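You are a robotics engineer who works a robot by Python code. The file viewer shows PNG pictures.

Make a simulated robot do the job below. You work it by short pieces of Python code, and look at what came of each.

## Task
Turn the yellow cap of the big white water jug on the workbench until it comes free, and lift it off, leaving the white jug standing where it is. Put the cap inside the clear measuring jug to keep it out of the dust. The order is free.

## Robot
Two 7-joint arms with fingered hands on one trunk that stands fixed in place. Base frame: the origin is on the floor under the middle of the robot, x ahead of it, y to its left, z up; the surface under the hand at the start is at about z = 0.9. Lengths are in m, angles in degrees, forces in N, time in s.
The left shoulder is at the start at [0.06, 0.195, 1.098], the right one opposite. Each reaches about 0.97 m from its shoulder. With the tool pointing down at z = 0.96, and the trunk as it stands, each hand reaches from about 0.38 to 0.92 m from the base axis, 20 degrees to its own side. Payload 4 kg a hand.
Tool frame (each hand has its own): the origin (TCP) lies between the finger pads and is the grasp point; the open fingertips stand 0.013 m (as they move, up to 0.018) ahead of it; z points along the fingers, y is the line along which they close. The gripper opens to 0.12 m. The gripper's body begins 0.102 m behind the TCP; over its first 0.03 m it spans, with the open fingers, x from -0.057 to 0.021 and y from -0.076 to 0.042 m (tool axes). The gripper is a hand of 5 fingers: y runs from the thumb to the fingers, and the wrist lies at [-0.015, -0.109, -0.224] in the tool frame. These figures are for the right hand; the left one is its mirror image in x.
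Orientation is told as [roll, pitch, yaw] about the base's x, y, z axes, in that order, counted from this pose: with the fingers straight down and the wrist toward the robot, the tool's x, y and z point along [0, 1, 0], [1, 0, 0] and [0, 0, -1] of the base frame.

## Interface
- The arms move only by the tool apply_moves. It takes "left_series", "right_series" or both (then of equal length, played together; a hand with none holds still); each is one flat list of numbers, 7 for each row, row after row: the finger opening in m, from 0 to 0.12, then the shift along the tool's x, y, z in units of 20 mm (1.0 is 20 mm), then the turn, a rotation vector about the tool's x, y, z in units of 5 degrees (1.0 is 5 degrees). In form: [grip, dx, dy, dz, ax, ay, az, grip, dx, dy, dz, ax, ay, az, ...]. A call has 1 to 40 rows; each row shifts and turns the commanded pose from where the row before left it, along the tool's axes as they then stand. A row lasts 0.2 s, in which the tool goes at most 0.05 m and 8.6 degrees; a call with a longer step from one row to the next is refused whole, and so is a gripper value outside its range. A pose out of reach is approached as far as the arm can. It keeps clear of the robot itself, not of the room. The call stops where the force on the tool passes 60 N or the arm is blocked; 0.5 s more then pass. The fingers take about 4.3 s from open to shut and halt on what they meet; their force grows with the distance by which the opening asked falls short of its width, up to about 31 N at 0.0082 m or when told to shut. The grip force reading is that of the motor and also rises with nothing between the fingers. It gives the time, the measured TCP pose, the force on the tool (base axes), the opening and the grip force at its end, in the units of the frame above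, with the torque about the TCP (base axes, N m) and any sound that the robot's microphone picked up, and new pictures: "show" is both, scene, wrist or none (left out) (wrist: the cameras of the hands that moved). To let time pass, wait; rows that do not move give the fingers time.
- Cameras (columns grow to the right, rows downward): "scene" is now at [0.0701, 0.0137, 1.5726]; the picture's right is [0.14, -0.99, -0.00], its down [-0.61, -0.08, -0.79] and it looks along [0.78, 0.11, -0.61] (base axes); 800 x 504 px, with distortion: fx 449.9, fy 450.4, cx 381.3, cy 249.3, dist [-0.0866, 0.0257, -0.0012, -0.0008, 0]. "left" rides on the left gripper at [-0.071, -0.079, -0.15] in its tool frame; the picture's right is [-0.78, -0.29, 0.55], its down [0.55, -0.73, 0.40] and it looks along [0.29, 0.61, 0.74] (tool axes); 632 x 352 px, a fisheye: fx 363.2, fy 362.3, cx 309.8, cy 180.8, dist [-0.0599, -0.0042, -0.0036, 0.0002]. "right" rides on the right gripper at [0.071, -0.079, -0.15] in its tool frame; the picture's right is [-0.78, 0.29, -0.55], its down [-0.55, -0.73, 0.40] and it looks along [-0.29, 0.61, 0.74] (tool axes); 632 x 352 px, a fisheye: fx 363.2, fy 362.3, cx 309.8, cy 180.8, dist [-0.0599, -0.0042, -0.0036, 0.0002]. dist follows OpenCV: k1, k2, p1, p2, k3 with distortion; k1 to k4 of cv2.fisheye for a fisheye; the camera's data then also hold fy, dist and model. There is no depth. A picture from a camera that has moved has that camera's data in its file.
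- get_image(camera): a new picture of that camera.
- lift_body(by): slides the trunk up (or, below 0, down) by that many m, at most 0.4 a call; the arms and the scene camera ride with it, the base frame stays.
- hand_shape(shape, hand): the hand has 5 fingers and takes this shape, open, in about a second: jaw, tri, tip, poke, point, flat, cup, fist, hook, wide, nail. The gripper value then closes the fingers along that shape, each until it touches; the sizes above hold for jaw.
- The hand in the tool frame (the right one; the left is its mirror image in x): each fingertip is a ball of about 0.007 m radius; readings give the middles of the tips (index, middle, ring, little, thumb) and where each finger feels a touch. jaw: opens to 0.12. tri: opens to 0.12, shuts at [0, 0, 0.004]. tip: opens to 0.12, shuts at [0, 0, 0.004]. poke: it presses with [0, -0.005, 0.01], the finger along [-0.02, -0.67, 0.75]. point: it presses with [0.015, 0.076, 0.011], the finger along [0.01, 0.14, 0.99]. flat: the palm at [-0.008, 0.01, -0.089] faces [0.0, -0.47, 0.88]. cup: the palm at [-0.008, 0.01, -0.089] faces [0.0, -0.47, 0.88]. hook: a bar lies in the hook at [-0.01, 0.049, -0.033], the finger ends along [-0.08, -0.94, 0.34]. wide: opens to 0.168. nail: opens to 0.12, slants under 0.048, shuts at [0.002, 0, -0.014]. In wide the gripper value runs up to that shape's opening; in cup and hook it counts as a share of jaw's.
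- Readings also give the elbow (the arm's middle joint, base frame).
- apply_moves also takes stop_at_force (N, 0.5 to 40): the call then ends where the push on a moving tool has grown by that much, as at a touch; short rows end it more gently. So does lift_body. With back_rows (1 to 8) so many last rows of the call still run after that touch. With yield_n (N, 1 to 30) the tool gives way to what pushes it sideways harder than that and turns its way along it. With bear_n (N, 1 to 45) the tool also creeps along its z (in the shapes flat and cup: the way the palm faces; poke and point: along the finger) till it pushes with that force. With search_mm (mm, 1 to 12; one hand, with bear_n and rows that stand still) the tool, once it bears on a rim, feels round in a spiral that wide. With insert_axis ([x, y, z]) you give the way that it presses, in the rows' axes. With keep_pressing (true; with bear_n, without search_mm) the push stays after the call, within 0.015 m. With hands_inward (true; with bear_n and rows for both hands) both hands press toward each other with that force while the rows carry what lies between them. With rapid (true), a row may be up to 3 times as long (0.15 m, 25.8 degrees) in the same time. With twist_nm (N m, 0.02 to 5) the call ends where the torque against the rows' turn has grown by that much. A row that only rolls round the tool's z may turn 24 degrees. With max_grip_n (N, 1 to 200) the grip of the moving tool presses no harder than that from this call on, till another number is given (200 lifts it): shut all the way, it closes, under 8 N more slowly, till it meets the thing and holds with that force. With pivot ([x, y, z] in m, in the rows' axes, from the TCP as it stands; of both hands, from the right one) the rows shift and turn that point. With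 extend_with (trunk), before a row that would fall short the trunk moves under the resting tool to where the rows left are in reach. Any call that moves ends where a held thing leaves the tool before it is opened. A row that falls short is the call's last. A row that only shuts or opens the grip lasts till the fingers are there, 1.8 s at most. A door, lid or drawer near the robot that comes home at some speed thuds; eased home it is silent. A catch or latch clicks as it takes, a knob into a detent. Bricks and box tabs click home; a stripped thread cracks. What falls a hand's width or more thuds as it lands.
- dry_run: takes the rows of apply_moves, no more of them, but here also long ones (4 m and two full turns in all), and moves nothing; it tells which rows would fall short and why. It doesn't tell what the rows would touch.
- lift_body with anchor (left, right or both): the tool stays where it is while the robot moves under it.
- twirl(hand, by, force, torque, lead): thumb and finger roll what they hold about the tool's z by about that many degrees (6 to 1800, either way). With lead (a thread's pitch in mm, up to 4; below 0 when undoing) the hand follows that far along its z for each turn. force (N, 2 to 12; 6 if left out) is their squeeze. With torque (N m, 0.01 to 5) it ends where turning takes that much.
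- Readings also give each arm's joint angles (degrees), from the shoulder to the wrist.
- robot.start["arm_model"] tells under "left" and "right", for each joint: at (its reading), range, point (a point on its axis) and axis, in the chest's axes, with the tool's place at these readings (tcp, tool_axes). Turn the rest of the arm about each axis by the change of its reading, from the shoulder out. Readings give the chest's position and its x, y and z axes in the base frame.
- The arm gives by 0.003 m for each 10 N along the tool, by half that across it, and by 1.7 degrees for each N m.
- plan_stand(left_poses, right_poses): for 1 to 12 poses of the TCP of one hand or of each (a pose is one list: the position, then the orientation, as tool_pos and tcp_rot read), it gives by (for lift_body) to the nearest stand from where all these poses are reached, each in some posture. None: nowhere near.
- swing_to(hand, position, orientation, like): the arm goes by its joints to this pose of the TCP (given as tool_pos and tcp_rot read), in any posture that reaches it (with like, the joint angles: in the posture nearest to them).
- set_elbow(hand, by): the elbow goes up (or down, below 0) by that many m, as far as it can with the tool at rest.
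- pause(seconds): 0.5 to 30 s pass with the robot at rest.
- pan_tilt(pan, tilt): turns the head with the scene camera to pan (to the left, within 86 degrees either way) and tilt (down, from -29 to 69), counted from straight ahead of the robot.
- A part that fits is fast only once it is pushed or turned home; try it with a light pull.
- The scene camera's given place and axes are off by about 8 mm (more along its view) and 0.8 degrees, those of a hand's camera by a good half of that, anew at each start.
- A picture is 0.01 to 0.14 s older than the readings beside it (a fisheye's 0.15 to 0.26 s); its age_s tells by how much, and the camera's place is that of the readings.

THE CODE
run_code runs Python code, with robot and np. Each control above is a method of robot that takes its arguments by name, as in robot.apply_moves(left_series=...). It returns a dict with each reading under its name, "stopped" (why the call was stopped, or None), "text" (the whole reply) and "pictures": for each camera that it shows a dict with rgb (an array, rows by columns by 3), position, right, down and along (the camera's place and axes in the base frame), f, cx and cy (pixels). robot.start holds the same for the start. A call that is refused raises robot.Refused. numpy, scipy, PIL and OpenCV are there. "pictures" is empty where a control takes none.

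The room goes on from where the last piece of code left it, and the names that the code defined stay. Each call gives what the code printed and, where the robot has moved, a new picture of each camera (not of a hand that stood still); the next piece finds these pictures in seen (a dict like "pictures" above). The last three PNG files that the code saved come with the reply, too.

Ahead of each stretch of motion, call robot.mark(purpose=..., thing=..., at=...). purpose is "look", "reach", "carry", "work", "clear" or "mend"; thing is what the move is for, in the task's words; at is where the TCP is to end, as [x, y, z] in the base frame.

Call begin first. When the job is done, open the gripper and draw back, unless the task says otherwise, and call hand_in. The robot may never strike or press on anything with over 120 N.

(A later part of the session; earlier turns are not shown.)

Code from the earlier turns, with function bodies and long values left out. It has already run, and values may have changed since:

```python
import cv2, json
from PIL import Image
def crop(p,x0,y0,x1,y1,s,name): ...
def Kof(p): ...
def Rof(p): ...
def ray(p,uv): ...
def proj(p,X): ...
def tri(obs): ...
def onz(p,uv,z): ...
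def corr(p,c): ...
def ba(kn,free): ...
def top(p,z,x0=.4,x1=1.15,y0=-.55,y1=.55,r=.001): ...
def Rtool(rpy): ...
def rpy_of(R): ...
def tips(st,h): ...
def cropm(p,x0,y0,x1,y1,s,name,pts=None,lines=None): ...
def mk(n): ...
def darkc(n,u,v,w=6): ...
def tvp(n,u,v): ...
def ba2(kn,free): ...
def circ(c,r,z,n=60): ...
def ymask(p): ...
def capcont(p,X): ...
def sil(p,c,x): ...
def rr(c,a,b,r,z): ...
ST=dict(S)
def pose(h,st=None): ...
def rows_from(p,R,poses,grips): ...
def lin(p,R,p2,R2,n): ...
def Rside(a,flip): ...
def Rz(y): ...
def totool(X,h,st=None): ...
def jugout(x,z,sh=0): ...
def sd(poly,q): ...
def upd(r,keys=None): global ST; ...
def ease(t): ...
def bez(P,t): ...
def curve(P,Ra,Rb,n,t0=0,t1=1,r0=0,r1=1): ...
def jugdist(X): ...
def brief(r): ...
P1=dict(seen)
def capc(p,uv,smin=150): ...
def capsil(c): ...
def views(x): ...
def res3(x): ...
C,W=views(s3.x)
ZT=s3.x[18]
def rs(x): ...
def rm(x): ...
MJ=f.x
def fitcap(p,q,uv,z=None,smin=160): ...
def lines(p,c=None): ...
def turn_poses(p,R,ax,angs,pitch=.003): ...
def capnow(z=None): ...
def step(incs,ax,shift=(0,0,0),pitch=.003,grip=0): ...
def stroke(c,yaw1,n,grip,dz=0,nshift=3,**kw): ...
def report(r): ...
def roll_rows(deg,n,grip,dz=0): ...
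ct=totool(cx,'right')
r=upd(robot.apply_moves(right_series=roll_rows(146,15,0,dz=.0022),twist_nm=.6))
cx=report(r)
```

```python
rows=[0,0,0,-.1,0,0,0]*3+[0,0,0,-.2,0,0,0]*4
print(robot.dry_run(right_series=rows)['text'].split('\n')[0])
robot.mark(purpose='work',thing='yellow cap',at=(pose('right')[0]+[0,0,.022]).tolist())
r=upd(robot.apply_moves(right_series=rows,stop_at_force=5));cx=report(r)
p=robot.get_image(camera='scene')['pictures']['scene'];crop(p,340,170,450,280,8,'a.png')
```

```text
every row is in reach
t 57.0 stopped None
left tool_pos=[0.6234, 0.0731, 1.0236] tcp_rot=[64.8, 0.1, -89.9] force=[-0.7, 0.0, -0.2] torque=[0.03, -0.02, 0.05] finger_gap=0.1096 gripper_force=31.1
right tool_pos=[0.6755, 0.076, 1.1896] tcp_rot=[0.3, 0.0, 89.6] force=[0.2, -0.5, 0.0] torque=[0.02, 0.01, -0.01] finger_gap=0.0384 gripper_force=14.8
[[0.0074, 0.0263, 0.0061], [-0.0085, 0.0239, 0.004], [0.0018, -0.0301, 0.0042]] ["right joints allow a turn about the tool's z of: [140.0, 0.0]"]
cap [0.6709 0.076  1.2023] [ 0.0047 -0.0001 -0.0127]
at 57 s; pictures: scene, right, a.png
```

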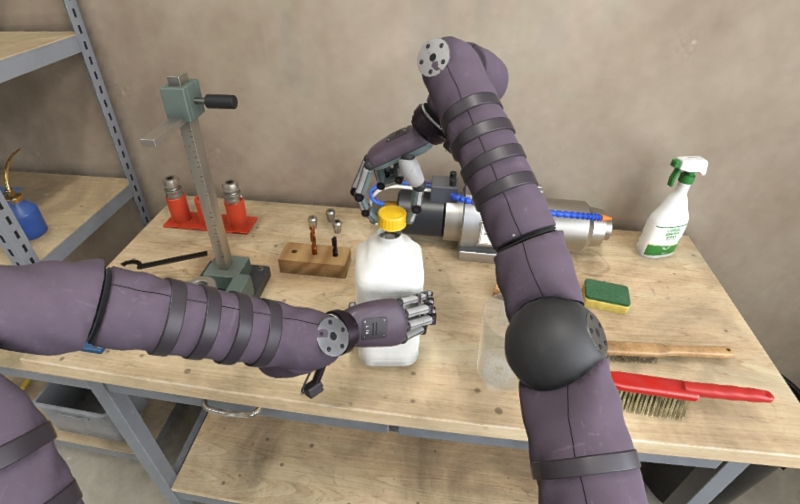

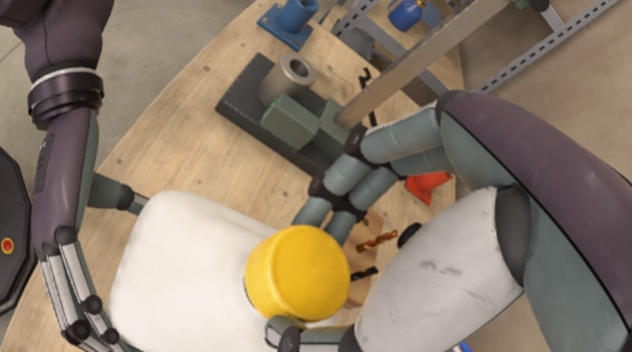

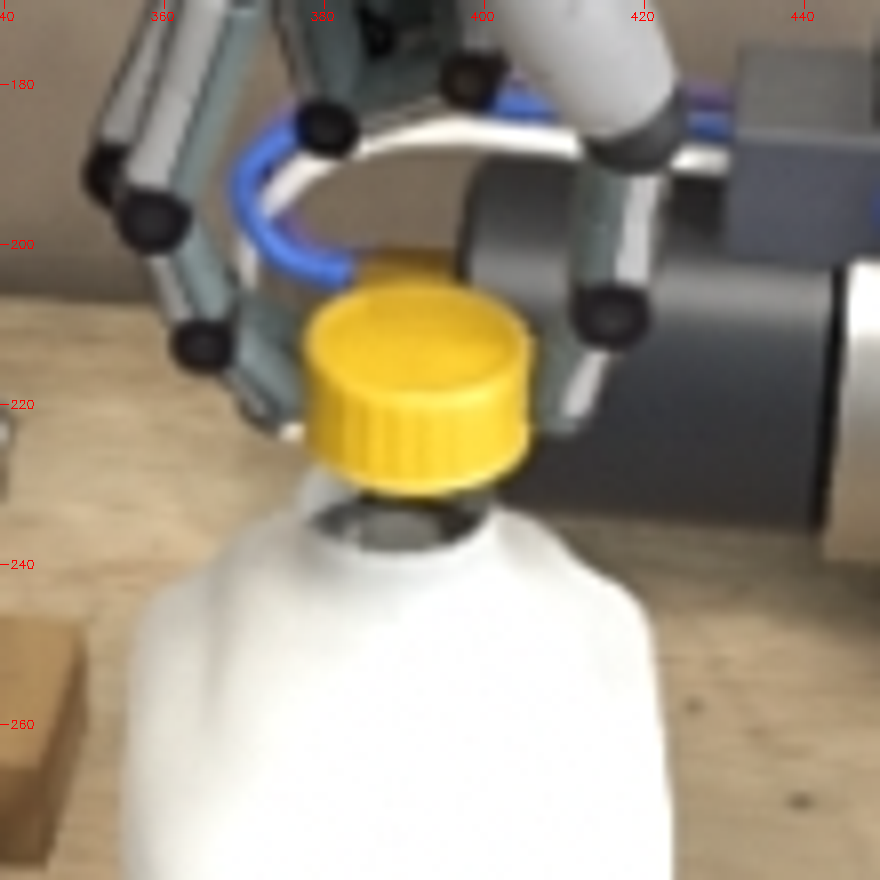

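```python
P4=dict(seen);q=corr(p,C['scene']);PS=p
def onx(q,uv,x):
    o,d=ray(q,uv);pp,R=pose('right');o=(o-pp)@R;d=d@R;return o+d*(x-o[0])/d[0]
for nm,uv,x in [('idx tip',(374,220),.008),('idxDIP',(365,212.5),.009),('idxPIP',(359,197),.01),('midPIP',(353.5,191),-.008),('ringPIP',(380.5,185.5),-.027),('ringDIP',(398.5,179.5),-.025),('thIP',(416,209),.001),('thMP',(419,185),0),('thtip',(408,220),.001)]: print(nm,onx(q,uv,x))
print(ST['right_fingertips'])
pp,R=pose('right')
Ls=[]
for y in np.arange(-.06,.061,.02): Ls.append((proj(q,pp+np.array([[0,y,z] for z in np.linspace(-.16,0,9)])@R.T),(255,0,0)))
for z in np.arange(-.16,.001,.02): Ls.append((proj(q,pp+np.array([[0,y,z] for y in np.linspace(-.06,.06,9)])@R.T),(255,0,0)))
a=cropm(p,335,90,455,235,6,'a.png',pts=[(proj(q,tips(ST,'right')),(0,255,0))],lines=Ls);b=cropm(p,335,90,455,235,6,'a.png');Image.fromarray(np.hstack([a,b])).save('a.png')
crop(p,310,280,450,360,8,'b.png')
```

```text
idx tip [0.008  0.0265 0.008 ]
idxDIP [ 0.009   0.0411 -0.0058]
idxPIP [ 0.01    0.0501 -0.0346]
midPIP [-0.008   0.0627 -0.0343]
ringPIP [-0.027   0.0211 -0.0376]
ringDIP [-0.025  -0.0085 -0.0523]
thIP [ 0.001  -0.041  -0.0155]
thMP [ 0.     -0.0435 -0.0589]
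thtip [ 0.001  -0.0289  0.0069]
[[0.0074, 0.0263, 0.0061], [-0.0085, 0.0239, 0.004], [-0.0242, -0.006, -0.0784], [-0.038, -0.007, -0.0838], [0.0018, -0.0301, 0.0042]]
at 57 s; pictures: a.png, b.png
```

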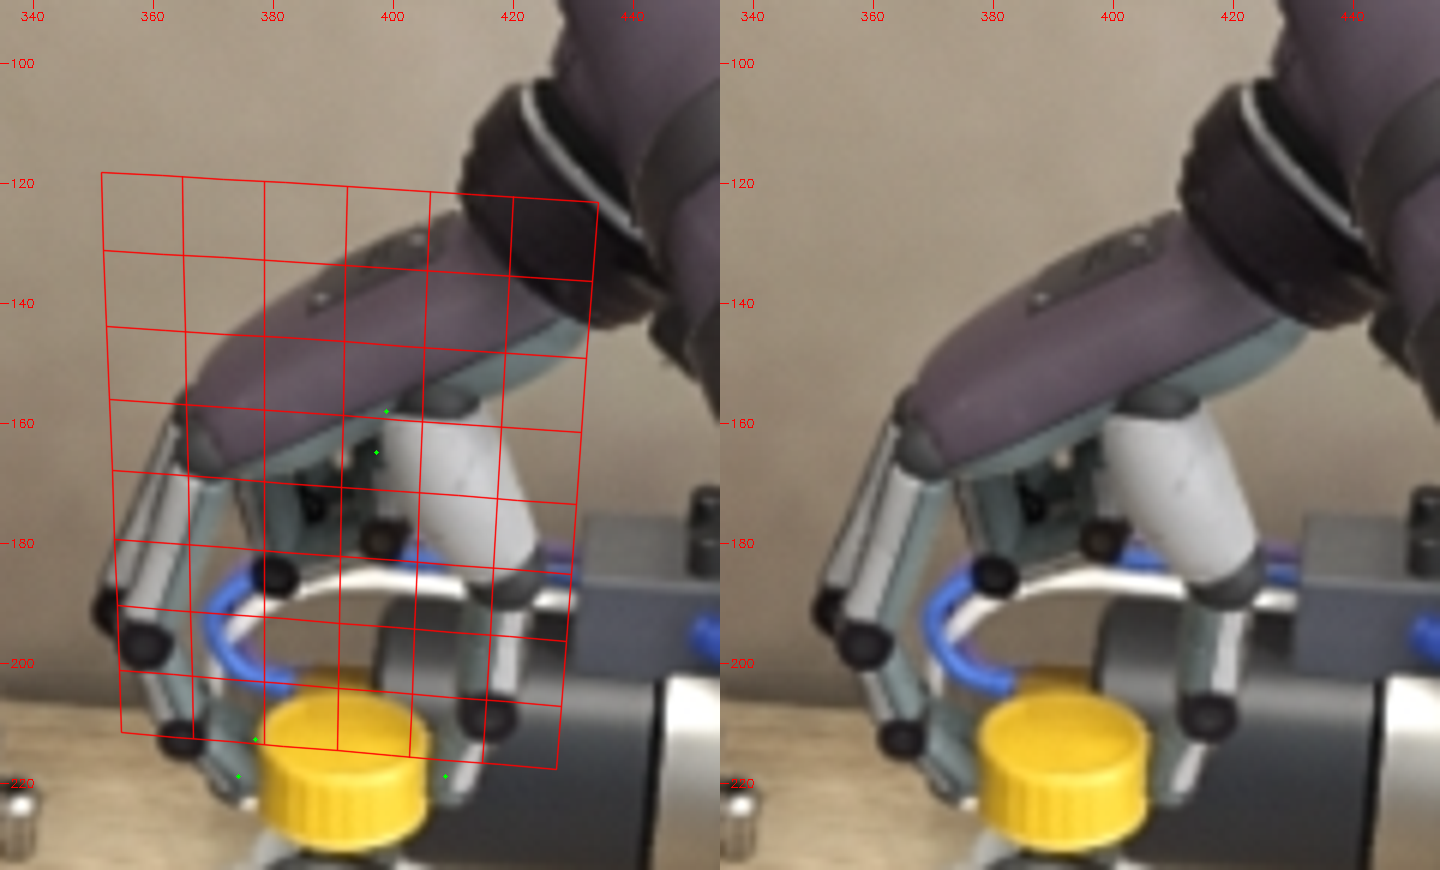

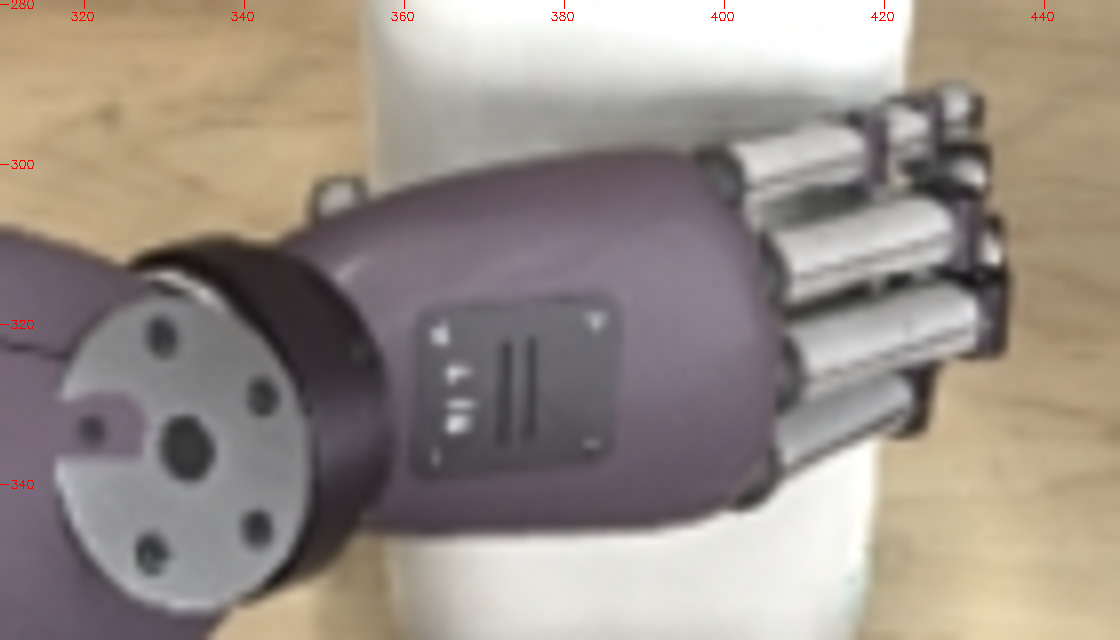

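```python
print('spout',tri([(W['scene'],(521,348)),(W['left'],(591,117.5)),(W['right'],(131,272)),(W['l1'],(228,9))]))
chains=[([(.014,.034,-.080),(.010,.054,-.037),(.009,.046,-.009),(.008,.0325,.005)],[.01,.009,.008,.007]),
([(-.008,.038,-.083),(-.008,.064,-.038),(-.008,.049,-.007),(-.008,.0325,.005)],[.01,.009,.008,.007]),
([(-.029,.034,-.085),(-.027,.021,-.039),(-.025,-.008,-.054)],[.01,.009,.008]),
([(-.049,.025,-.09),(-.044,.015,-.052),(-.041,-.008,-.063)],[.01,.008,.007]),
([(0,-.025,-.105),(0,-.0445,-.061),(0,-.043,-.017),(0,-.0325,.004)],[.013,.011,.0085,.0075])]
HP=[];HR=[]
for c,rad in chains:
    for i in range(len(c)-1):
        for t in np.linspace(0,1,12): HP.append(np.array(c[i])*(1-t)+np.array(c[i+1])*t);HR.append(rad[i]*(1-t)+rad[i+1]*t)
HP=np.array(HP);HR=np.array(HR)
def clear(p,R):
    X=p+HP@R.T;q=np.c_[np.linalg.norm(X[:,:2]-MJ[:2],axis=1),X[:,2]];a=np.array([MJ[4]-.001,ZT]);b=np.array([MJ[3]-.001,MJ[2]])
    t=np.clip((q-a)@(b-a)/((b-a)@(b-a)),0,1);return (np.linalg.norm(q-a-t[:,None]*(b-a),axis=1)-HR-.001).min()
for pit in (-25,-20,-15,-10,-5,0,10,20):
    R=Rtool([0,pit,0]);best=None
    for dx in np.arange(-.02,.02,.0005):
        z=MJ[2]+.02
        while z>.93 and clear(np.array([MJ[0]+dx,MJ[1],z-.001]),R)>.0005: z-=.001
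        if best is None or z<best[1]: best=(dx,z)
    print(pit,np.round(best,4),round(MJ[2]-best[1],3))
```

```text
spout (array([ 0.5531, -0.1581,  1.0364]), [array([3.3, 0.2]), array([ 7.8, -4.5]), array([-12.8, -12.3]), array([ 8.7, -0.2])])
-25 [0.011 1.03 ] 0.015
-20 [0.007 1.03 ] 0.015
-15 [0.0025 1.032 ] 0.013
-10 [0.    1.032] 0.013
-5 [-0.0025  1.033 ] 0.012
0 [-0.0055  1.034 ] 0.011
10 [-0.0125  1.037 ] 0.008
20 [-0.0185  1.044 ] 0.001
at 57 s; pictures: none, as the robot has not moved
```

```python
ims=[]
for k in ('scene','left','right'):
    a=top(W[k],MJ[2],MJ[0]-.1,MJ[0]+.1,MJ[1]-.09,MJ[1]+.09,.0004).astype(float);m=cv2.GaussianBlur(a,(0,0),25);a=np.clip((a-m)*3+150,0,255).astype(np.uint8)
    for t in np.linspace(0,2*np.pi,36,endpoint=False): cv2.circle(a,(int(225+MJ[3]/.0004*np.cos(t)),int(250+MJ[3]/.0004*np.sin(t))),1,(255,0,0),-1)
    ims.append(a)
Image.fromarray(np.hstack(ims)).save('a.png')
crop(P1['left'],200,0,420,140,6,'b.png')
```

```text
at 57 s; pictures: a.png, b.png
```

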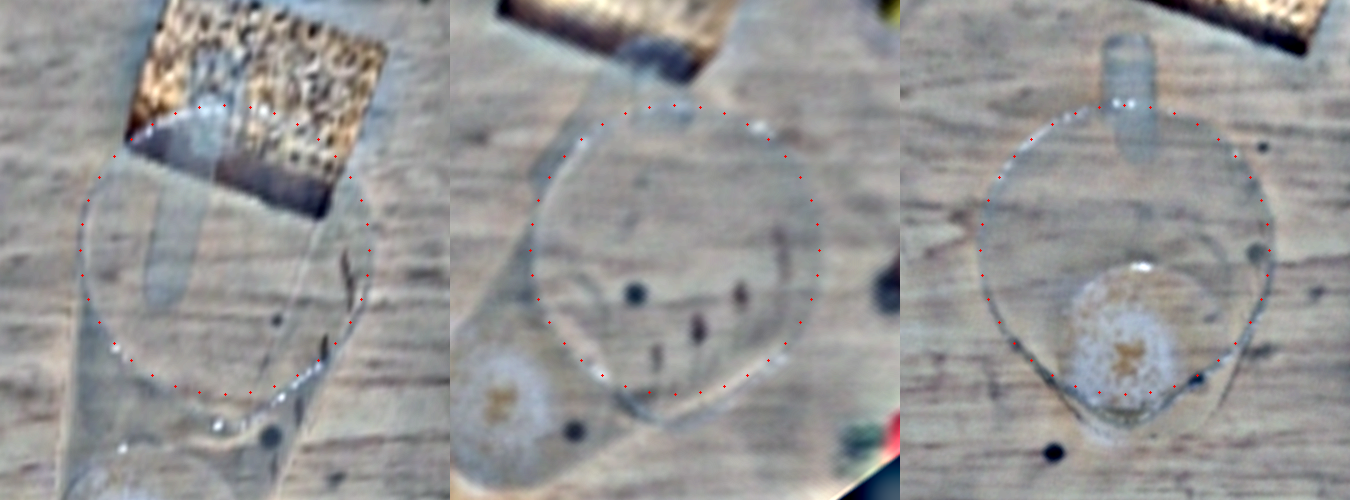

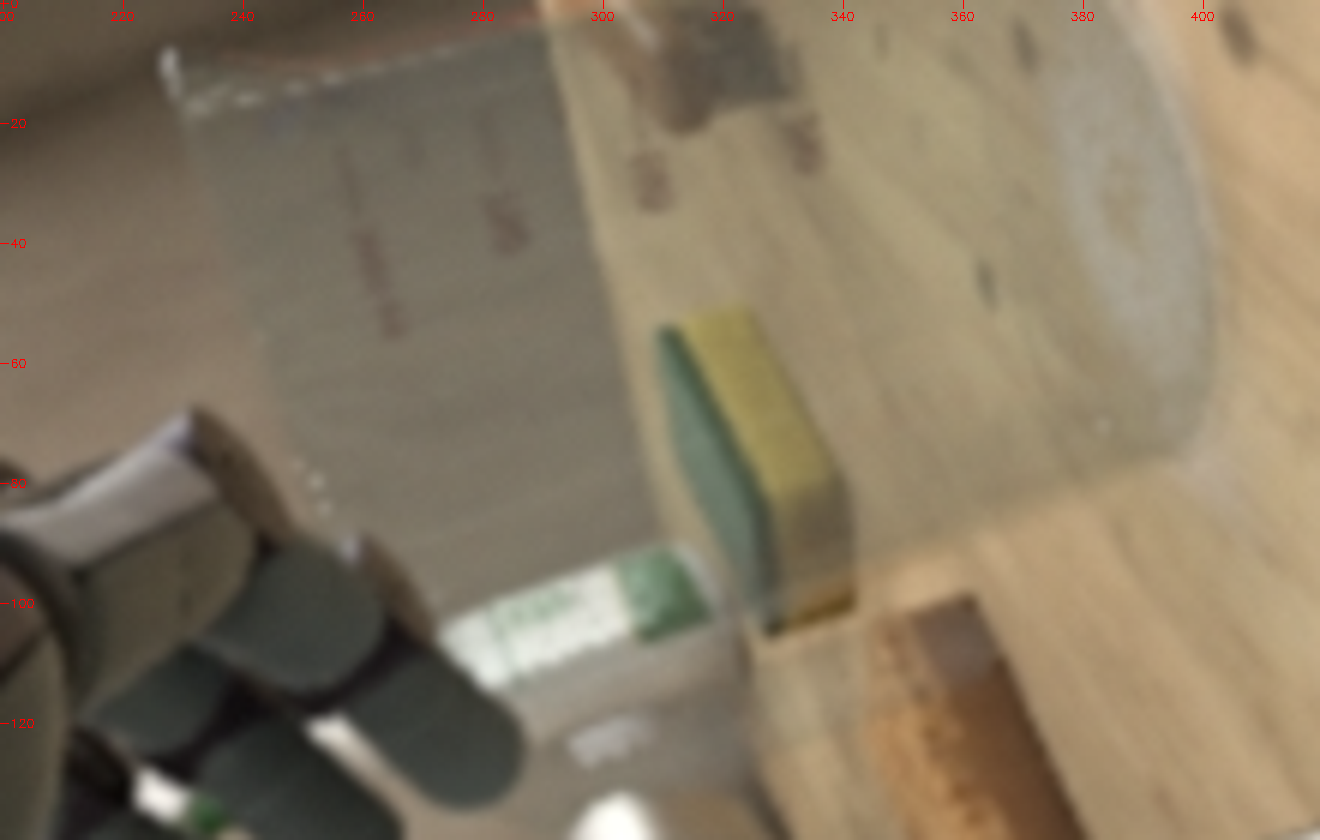

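```python
pR,RR=pose('right');RP=Rtool([0,-10,0]);above=np.array([MJ[0]-.002,MJ[1],1.066])
ps=curve([pR,[.665,.03,1.225],[above[0],above[1]-.005,1.22],above],RR,RP,19,r1=.9)
rows=rows_from(pR,RR,ps,0)
d=robot.dry_run(right_series=rows)['text'].split('\n')[0];print(d)
if d.startswith('every'):
    robot.mark(purpose='carry',thing='yellow cap into the clear measuring jug',at=above.tolist())
    r=upd(robot.apply_moves(right_series=rows));brief(r)
    for n,fn,box in (('right','a.png',(150,130,480,352,4)),('scene','b.png',(440,220,600,400,6))):
        p=robot.get_image(camera=n)['pictures'][n];q=corr(p,C[n]);pp,R=pose('right')
        cropm(p,*box,fn,lines=lines(q)[-2:],pts=[(proj(q,pp+np.concatenate([c for c,_ in chains])@R.T),(255,0,0))])
```

```text
every row is in reach
t 62.1 stopped None
left tool_pos=[0.6234, 0.0729, 1.0237] tcp_rot=[64.8, 0.1, -89.9] force=[-0.9, 3.0, 0.6] torque=[0.04, -0.04, -0.02] finger_gap=0.1096 gripper_force=30.3
right tool_pos=[0.622, -0.1466, 1.0655] tcp_rot=[-0.1, -9.8, 0.2] force=[0.7, 0.3, 0.5] torque=[-0.04, -0.02, -0.01] finger_gap=0.0373 gripper_force=15.4
at 62 s; pictures: scene, right, a.png, b.png
```

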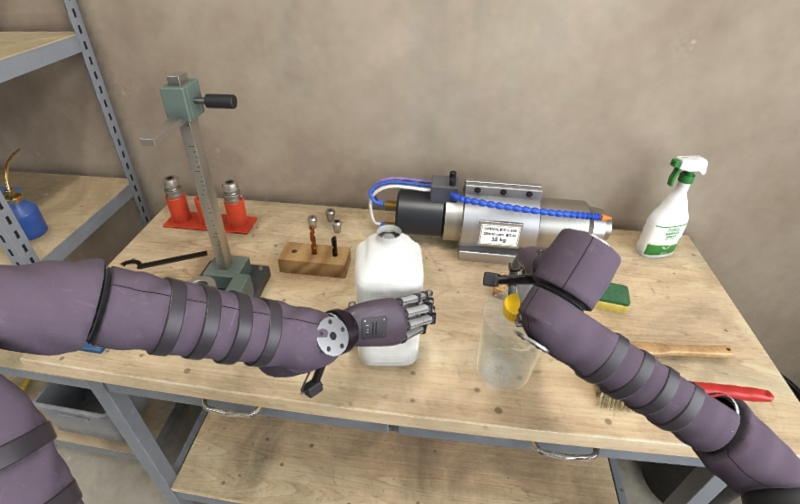

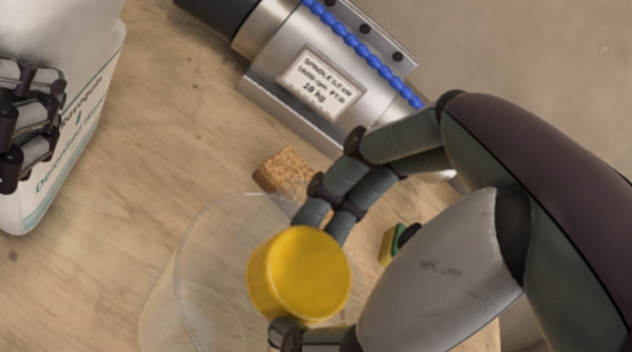

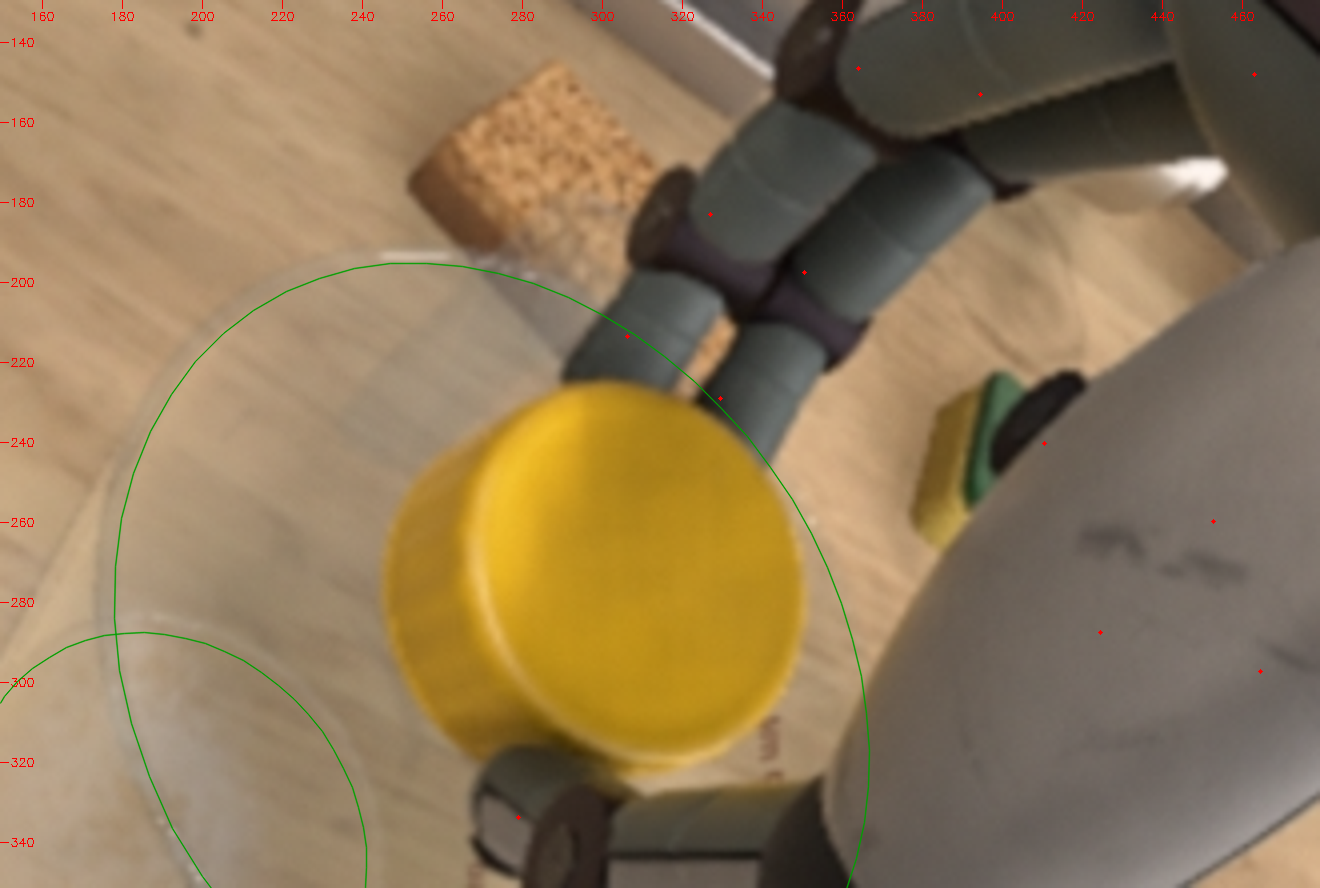

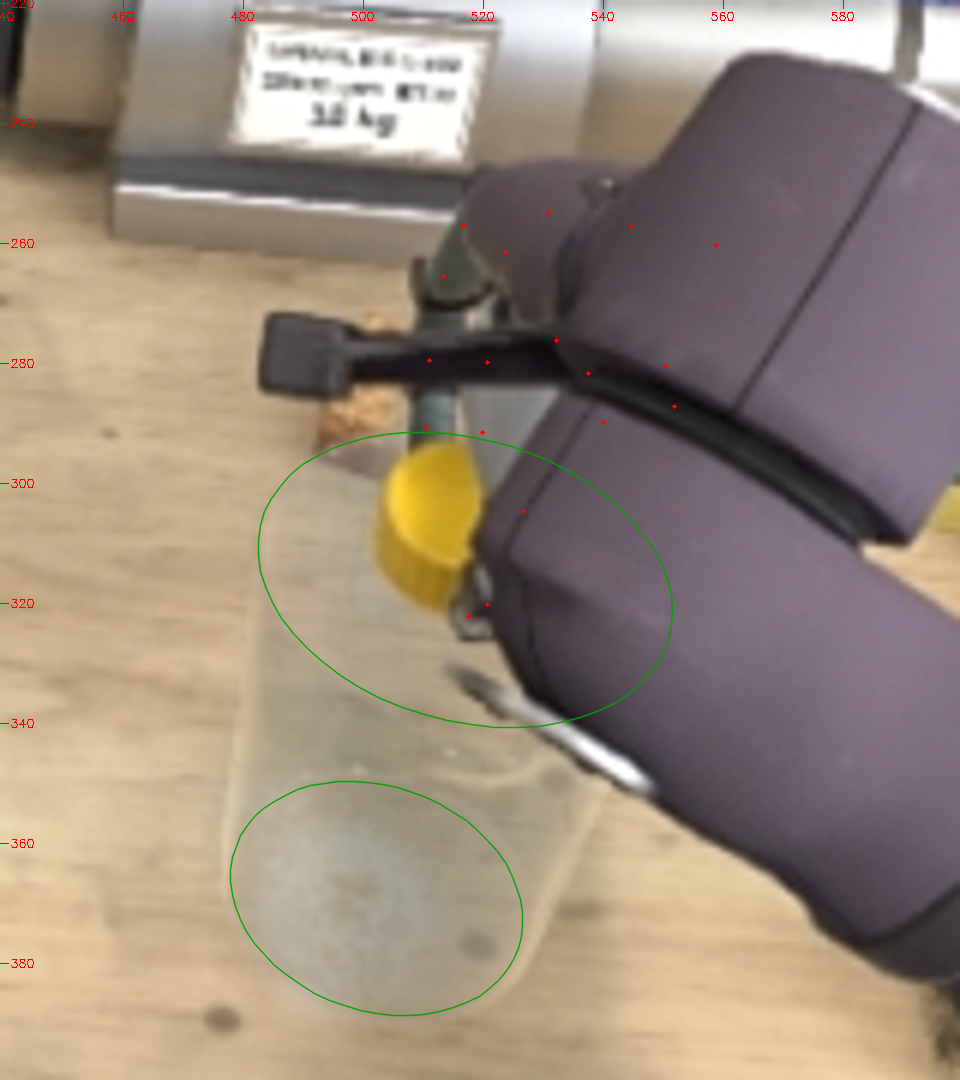

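```python
pR,RR=pose('right');g=np.array([.618,-.149,1.024])
ps=[(bez([pR,[g[0],g[1],1.055],g],t),RR) for t in np.arange(1,10)/9]
robot.mark(purpose='carry',thing='yellow cap into the clear measuring jug',at=g.tolist())
r=upd(robot.apply_moves(right_series=rows_from(pR,RR,ps,0),stop_at_force=2.5));brief(r);print(r.get('right_touch'))
for n,fn,box in (('right','a.png',(150,110,480,352,4)),('left','b.png',(150,0,420,160,5))):
    p=robot.get_image(camera=n)['pictures'][n];q=corr(p,C[n]);pp,R=pose('right')
    cropm(p,*box,fn,lines=lines(q)[-2:],pts=[(proj(q,pp+np.concatenate([c for c,_ in chains])@R.T),(255,0,0))])
```

```text
t 64.5 stopped None
left tool_pos=[0.6234, 0.0729, 1.0237] tcp_rot=[64.8, 0.1, -89.9] force=[-0.7, 2.8, 0.0] torque=[0.04, 0.01, -0.01] finger_gap=0.1096 gripper_force=31.1
right tool_pos=[0.6164, -0.1496, 1.0253] tcp_rot=[0.0, -10.1, 0.3] force=[0.1, 0.0, -0.5] torque=[-0.01, -0.01, 0.01] finger_gap=0.0373 gripper_force=15.2
[[0.0094, 0.0219, 0.0047], [-0.0073, 0.0198, 0.005], None, None, [0.0002, -0.0251, 0.0043]]
at 64 s; pictures: scene, right, a.png, b.png
```

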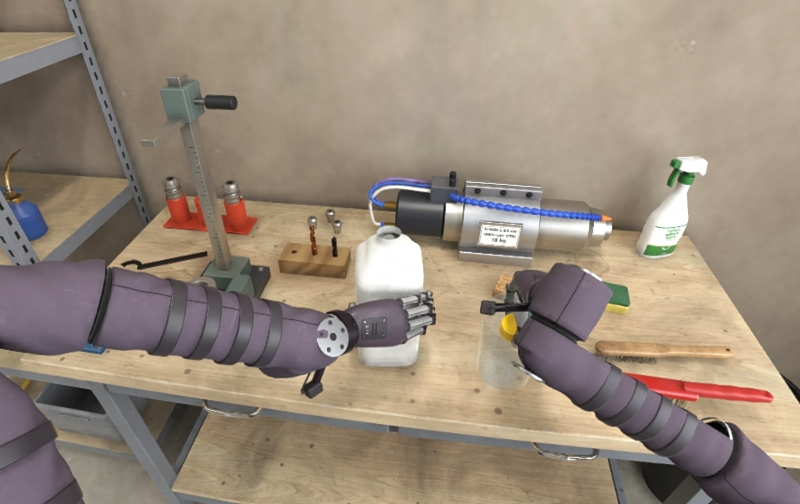

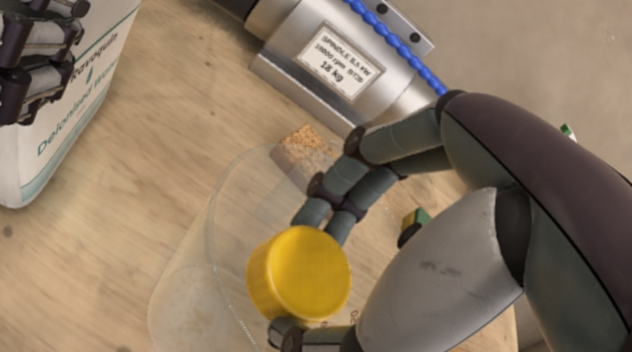

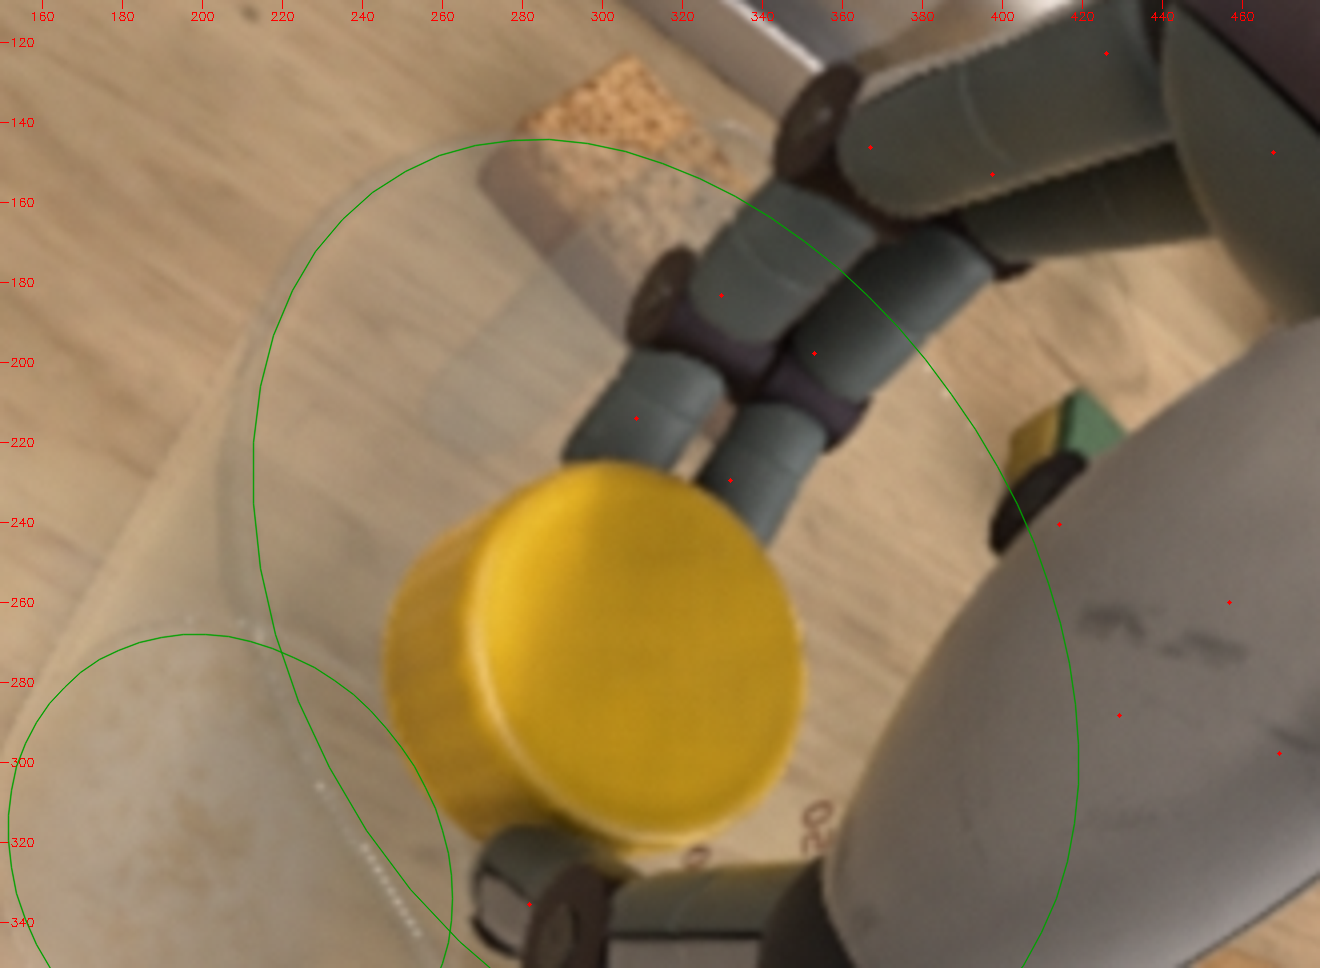

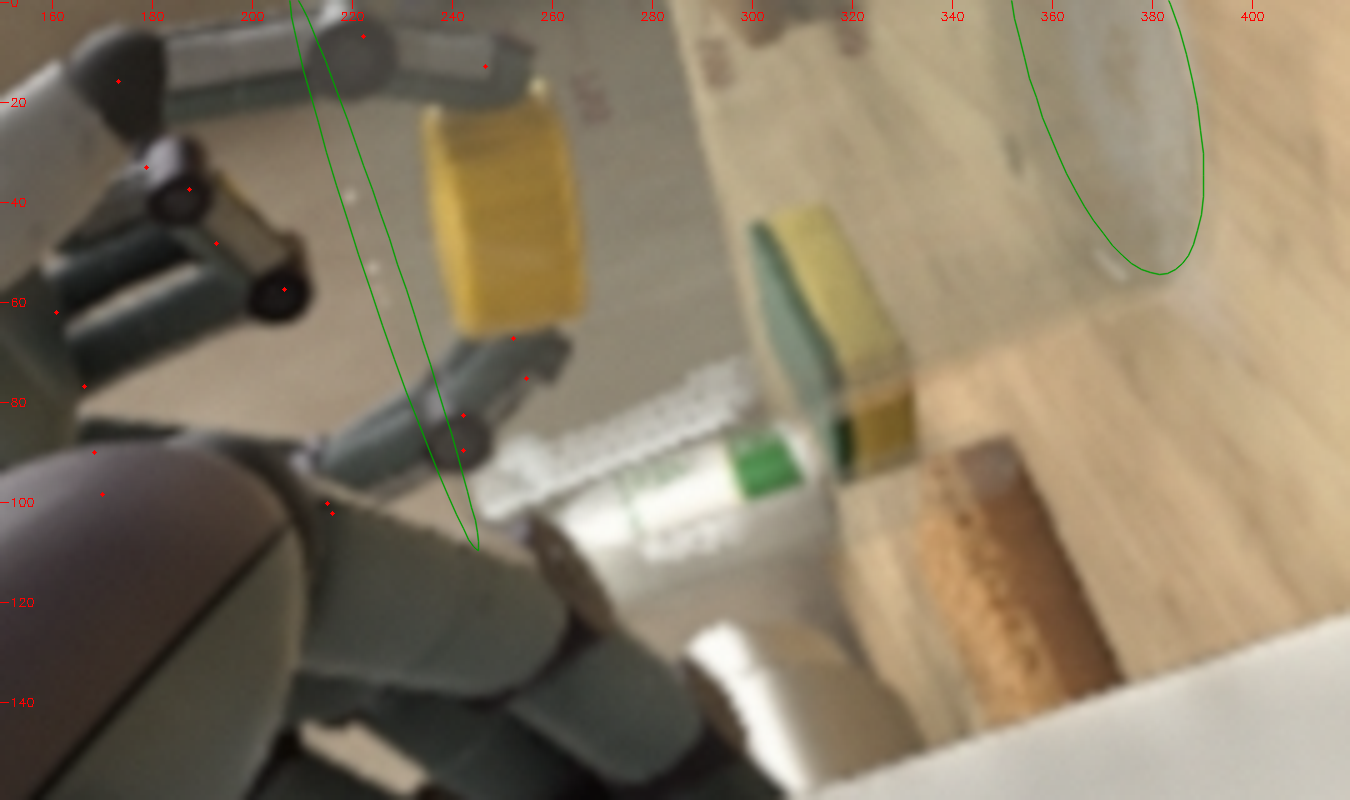

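```python
robot.mark(purpose='clear',thing='yellow cap',at=ST['right_tool_pos'])
r=upd(robot.apply_moves(right_series=[.051,0,0,0,0,0,0]*3,show='both'));print(r['text'])
p=robot.get_image(camera='left')['pictures']['left'];q=corr(p,C['left']);cropm(p,150,0,420,160,5,'b.png',lines=lines(q)[-2:]);
```

```text
clock: 65.9
left_tool_pos: [0.6234, 0.0729, 1.0237]
left_tcp_rot: [64.8, 0.1, -89.9]
left_force: [-0.7, 2.7, 0.5]
left_mean force: [-0.89, 2.57, -0.22]
left_torque: [0.04, -0.03, 0.01]
left_finger_gap: 0.1096
left_gripper_force: 30.7
left_shape: wide
left_fingertips: [[-0.006, 0.0627, 0.0049], [0.0108, 0.0635, 0.0056], [0.027, 0.0619, 0.0001], [0.0436, 0.0691, -0.0196], [-0.0012, -0.0635, 0.0031]]
left_touch: [[-0.0046, 0.0571, 0.005], [0.0114, 0.0579, 0.0064], [0.0268, 0.0581, 0.0004], -, [-0.0017, -0.0513, -0.0215]]
left_joint angles: [37.1, 26.5, 56.8, 131.3, -1.1, -21.9, -117.7]
left_elbow: [0.2195, 0.3753, 1.3634]
right_tool_pos: [0.6165, -0.1496, 1.0253]
right_tcp_rot: [0.0, -10.1, 0.3]
right_force: [0.1, 1.2, 0.0]
right_mean force: [0.15, 0.06, -0.03]
right_torque: [-0.02, -0.01, 0.0]
right_finger_gap: 0.0519
right_gripper_force: 0.1
right_shape: tri
right_fingertips: [[0.0089, 0.0331, 0.0051], [-0.0096, 0.0331, 0.0046], [-0.0243, -0.0101, -0.0665], [-0.0371, -0.0095, -0.0749], [0.0005, -0.0343, 0.004]]
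right_joint angles: [51.5, 84.8, 97.4, 127.1, -131.7, 94.4, 63.6]
right_elbow: [0.3087, -0.4417, 1.0447]
right joints allow a turn about the tool's z of: [110.0, -230.0]
trunk travel left (down, up): [-0.52, 0.07]
chest position: [0.0022, 0.0002, 1.0994]
chest axes: [[1.0, 0.0, -0.0019], [0.0, 1.0, -0.0001], [0.0019, 0.0001, 1.0]]
head pan, tilt: [8.0, 37.7]
heard: thud
at 66 s; pictures: scene, right, b.png
```

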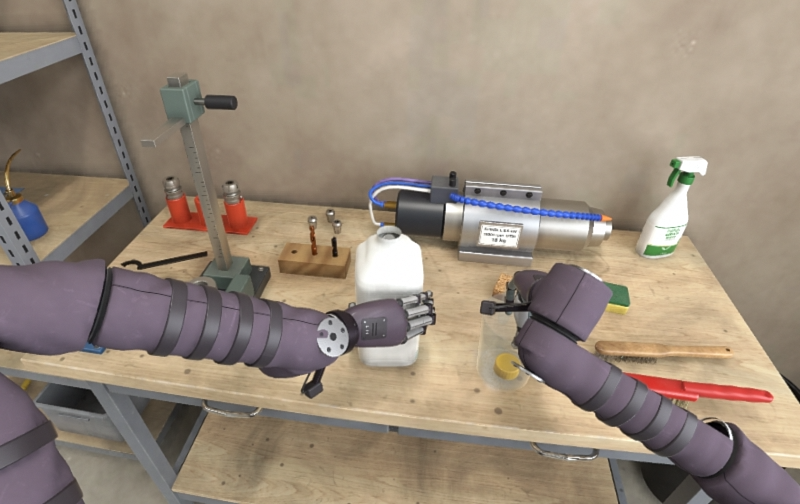

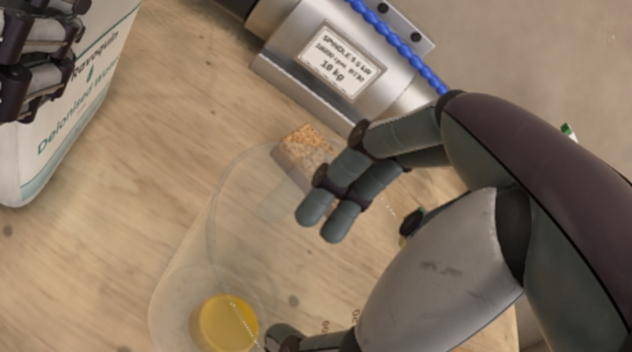

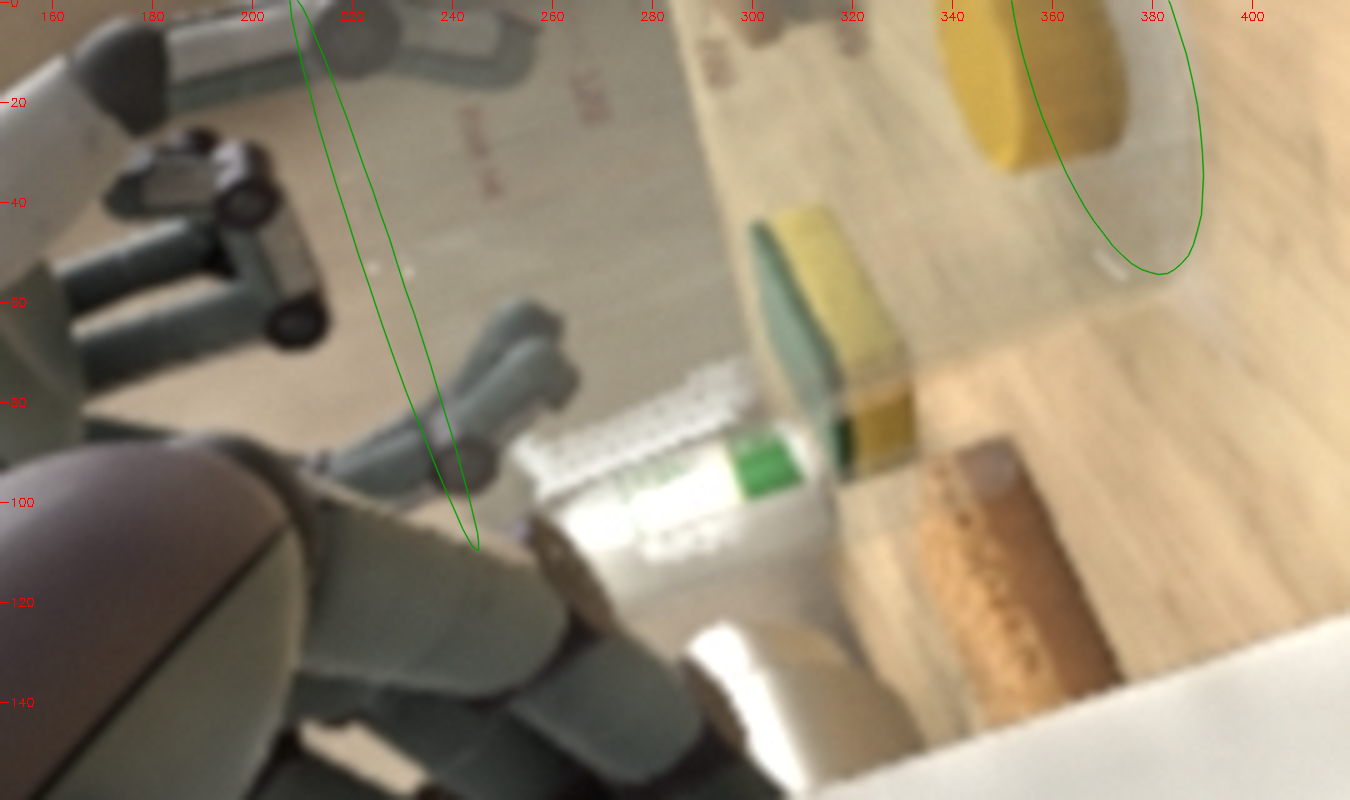

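```python
pR,RR=pose('right');pL,RL=pose('left');n=18
eR=pR+[-.04,-.03,.15];eL=pL-.10*RL[:,2]+[0,.01,.05]
pr=curve([pR,pR+[0,0,.06],pR+[0,0,.11],eR],RR,RR,n,t1=.7)
pl=curve([pL,pL-.07*RL[:,2],eL],RL,RL,n,t0=.5)
gr=[.051 if p[2]<1.075 else .12 for p,_ in pr]
rl=rows_from(pL,RL,pl,.168);rr_=rows_from(pR,RR,pr,gr)
d=robot.dry_run(left_series=rl,right_series=rr_)['text'].split('\n')[0];print(d)
if d.startswith('every'):
    robot.mark(purpose='clear',thing='clear measuring jug (right hand) and big white water jug (left hand)',at=eR.tolist())
    r=upd(robot.apply_moves(left_series=rl,right_series=rr_));print(r['text'])
    p=robot.get_image(camera='scene')['pictures']['scene'];q=corr(p,C['scene']);cropm(p,330,200,570,410,5,'a.png',lines=lines(q))
    p=robot.get_image(camera='right')['pictures']['right'];q=corr(p,C['right']);cropm(p,0,0,330,352,3,'b.png',lines=lines(q))
```

```text
every row is in reach
clock: 71.2
left_tool_pos: [0.5318, 0.0823, 1.1177]
left_tcp_rot: [64.8, 0.0, -89.9]
left_force: [-0.1, -0.4, -0.1]
left_torque: [-0.03, -0.01, -0.04]
left_finger_gap: 0.1678
left_gripper_force: 0.0
left_shape: wide
left_fingertips: [[-0.006, 0.0906, -0.0122], [0.0114, 0.0906, -0.0131], [0.0274, 0.0924, -0.0169], [0.0459, 0.0908, -0.0356], [0.0, -0.0902, -0.0151]]
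left_joint angles: [93.9, 16.3, 120.9, 137.1, 31.3, -8.1, -137.2]
left_elbow: [0.0885, 0.3913, 1.3945]
right_tool_pos: [0.5769, -0.1803, 1.1739]
right_tcp_rot: [0.0, -10.1, 0.2]
right_force: [0.2, 0.5, 0.1]
right_torque: [-0.02, -0.01, 0.02]
right_finger_gap: 0.1119
right_gripper_force: 0.0
right_shape: tri
right_fingertips: [[0.0091, 0.0665, 0.0041], [-0.0093, 0.0663, 0.004], [-0.0243, -0.0101, -0.0665], [-0.0376, -0.0122, -0.073], [0.0, -0.067, 0.0024]]
right_joint angles: [53.0, 64.3, 113.2, 122.5, -106.5, 95.1, 62.8]
right_elbow: [0.2765, -0.4632, 1.1758]
left joints allow a turn about the tool's z of: [10.0, -40.0]
right joints allow a turn about the tool's z of: [140.0, -150.0]
trunk travel left (down, up): [-0.52, 0.07]
chest position: [0.0013, -0.0, 1.0989]
chest axes: [[1.0, 0.0, -0.0014], [0.0, 1.0, 0.0002], [0.0014, -0.0002, 1.0]]
head pan, tilt: [8.0, 37.7]
at 73 s; pictures: scene, right, left, a.png, b.png
```

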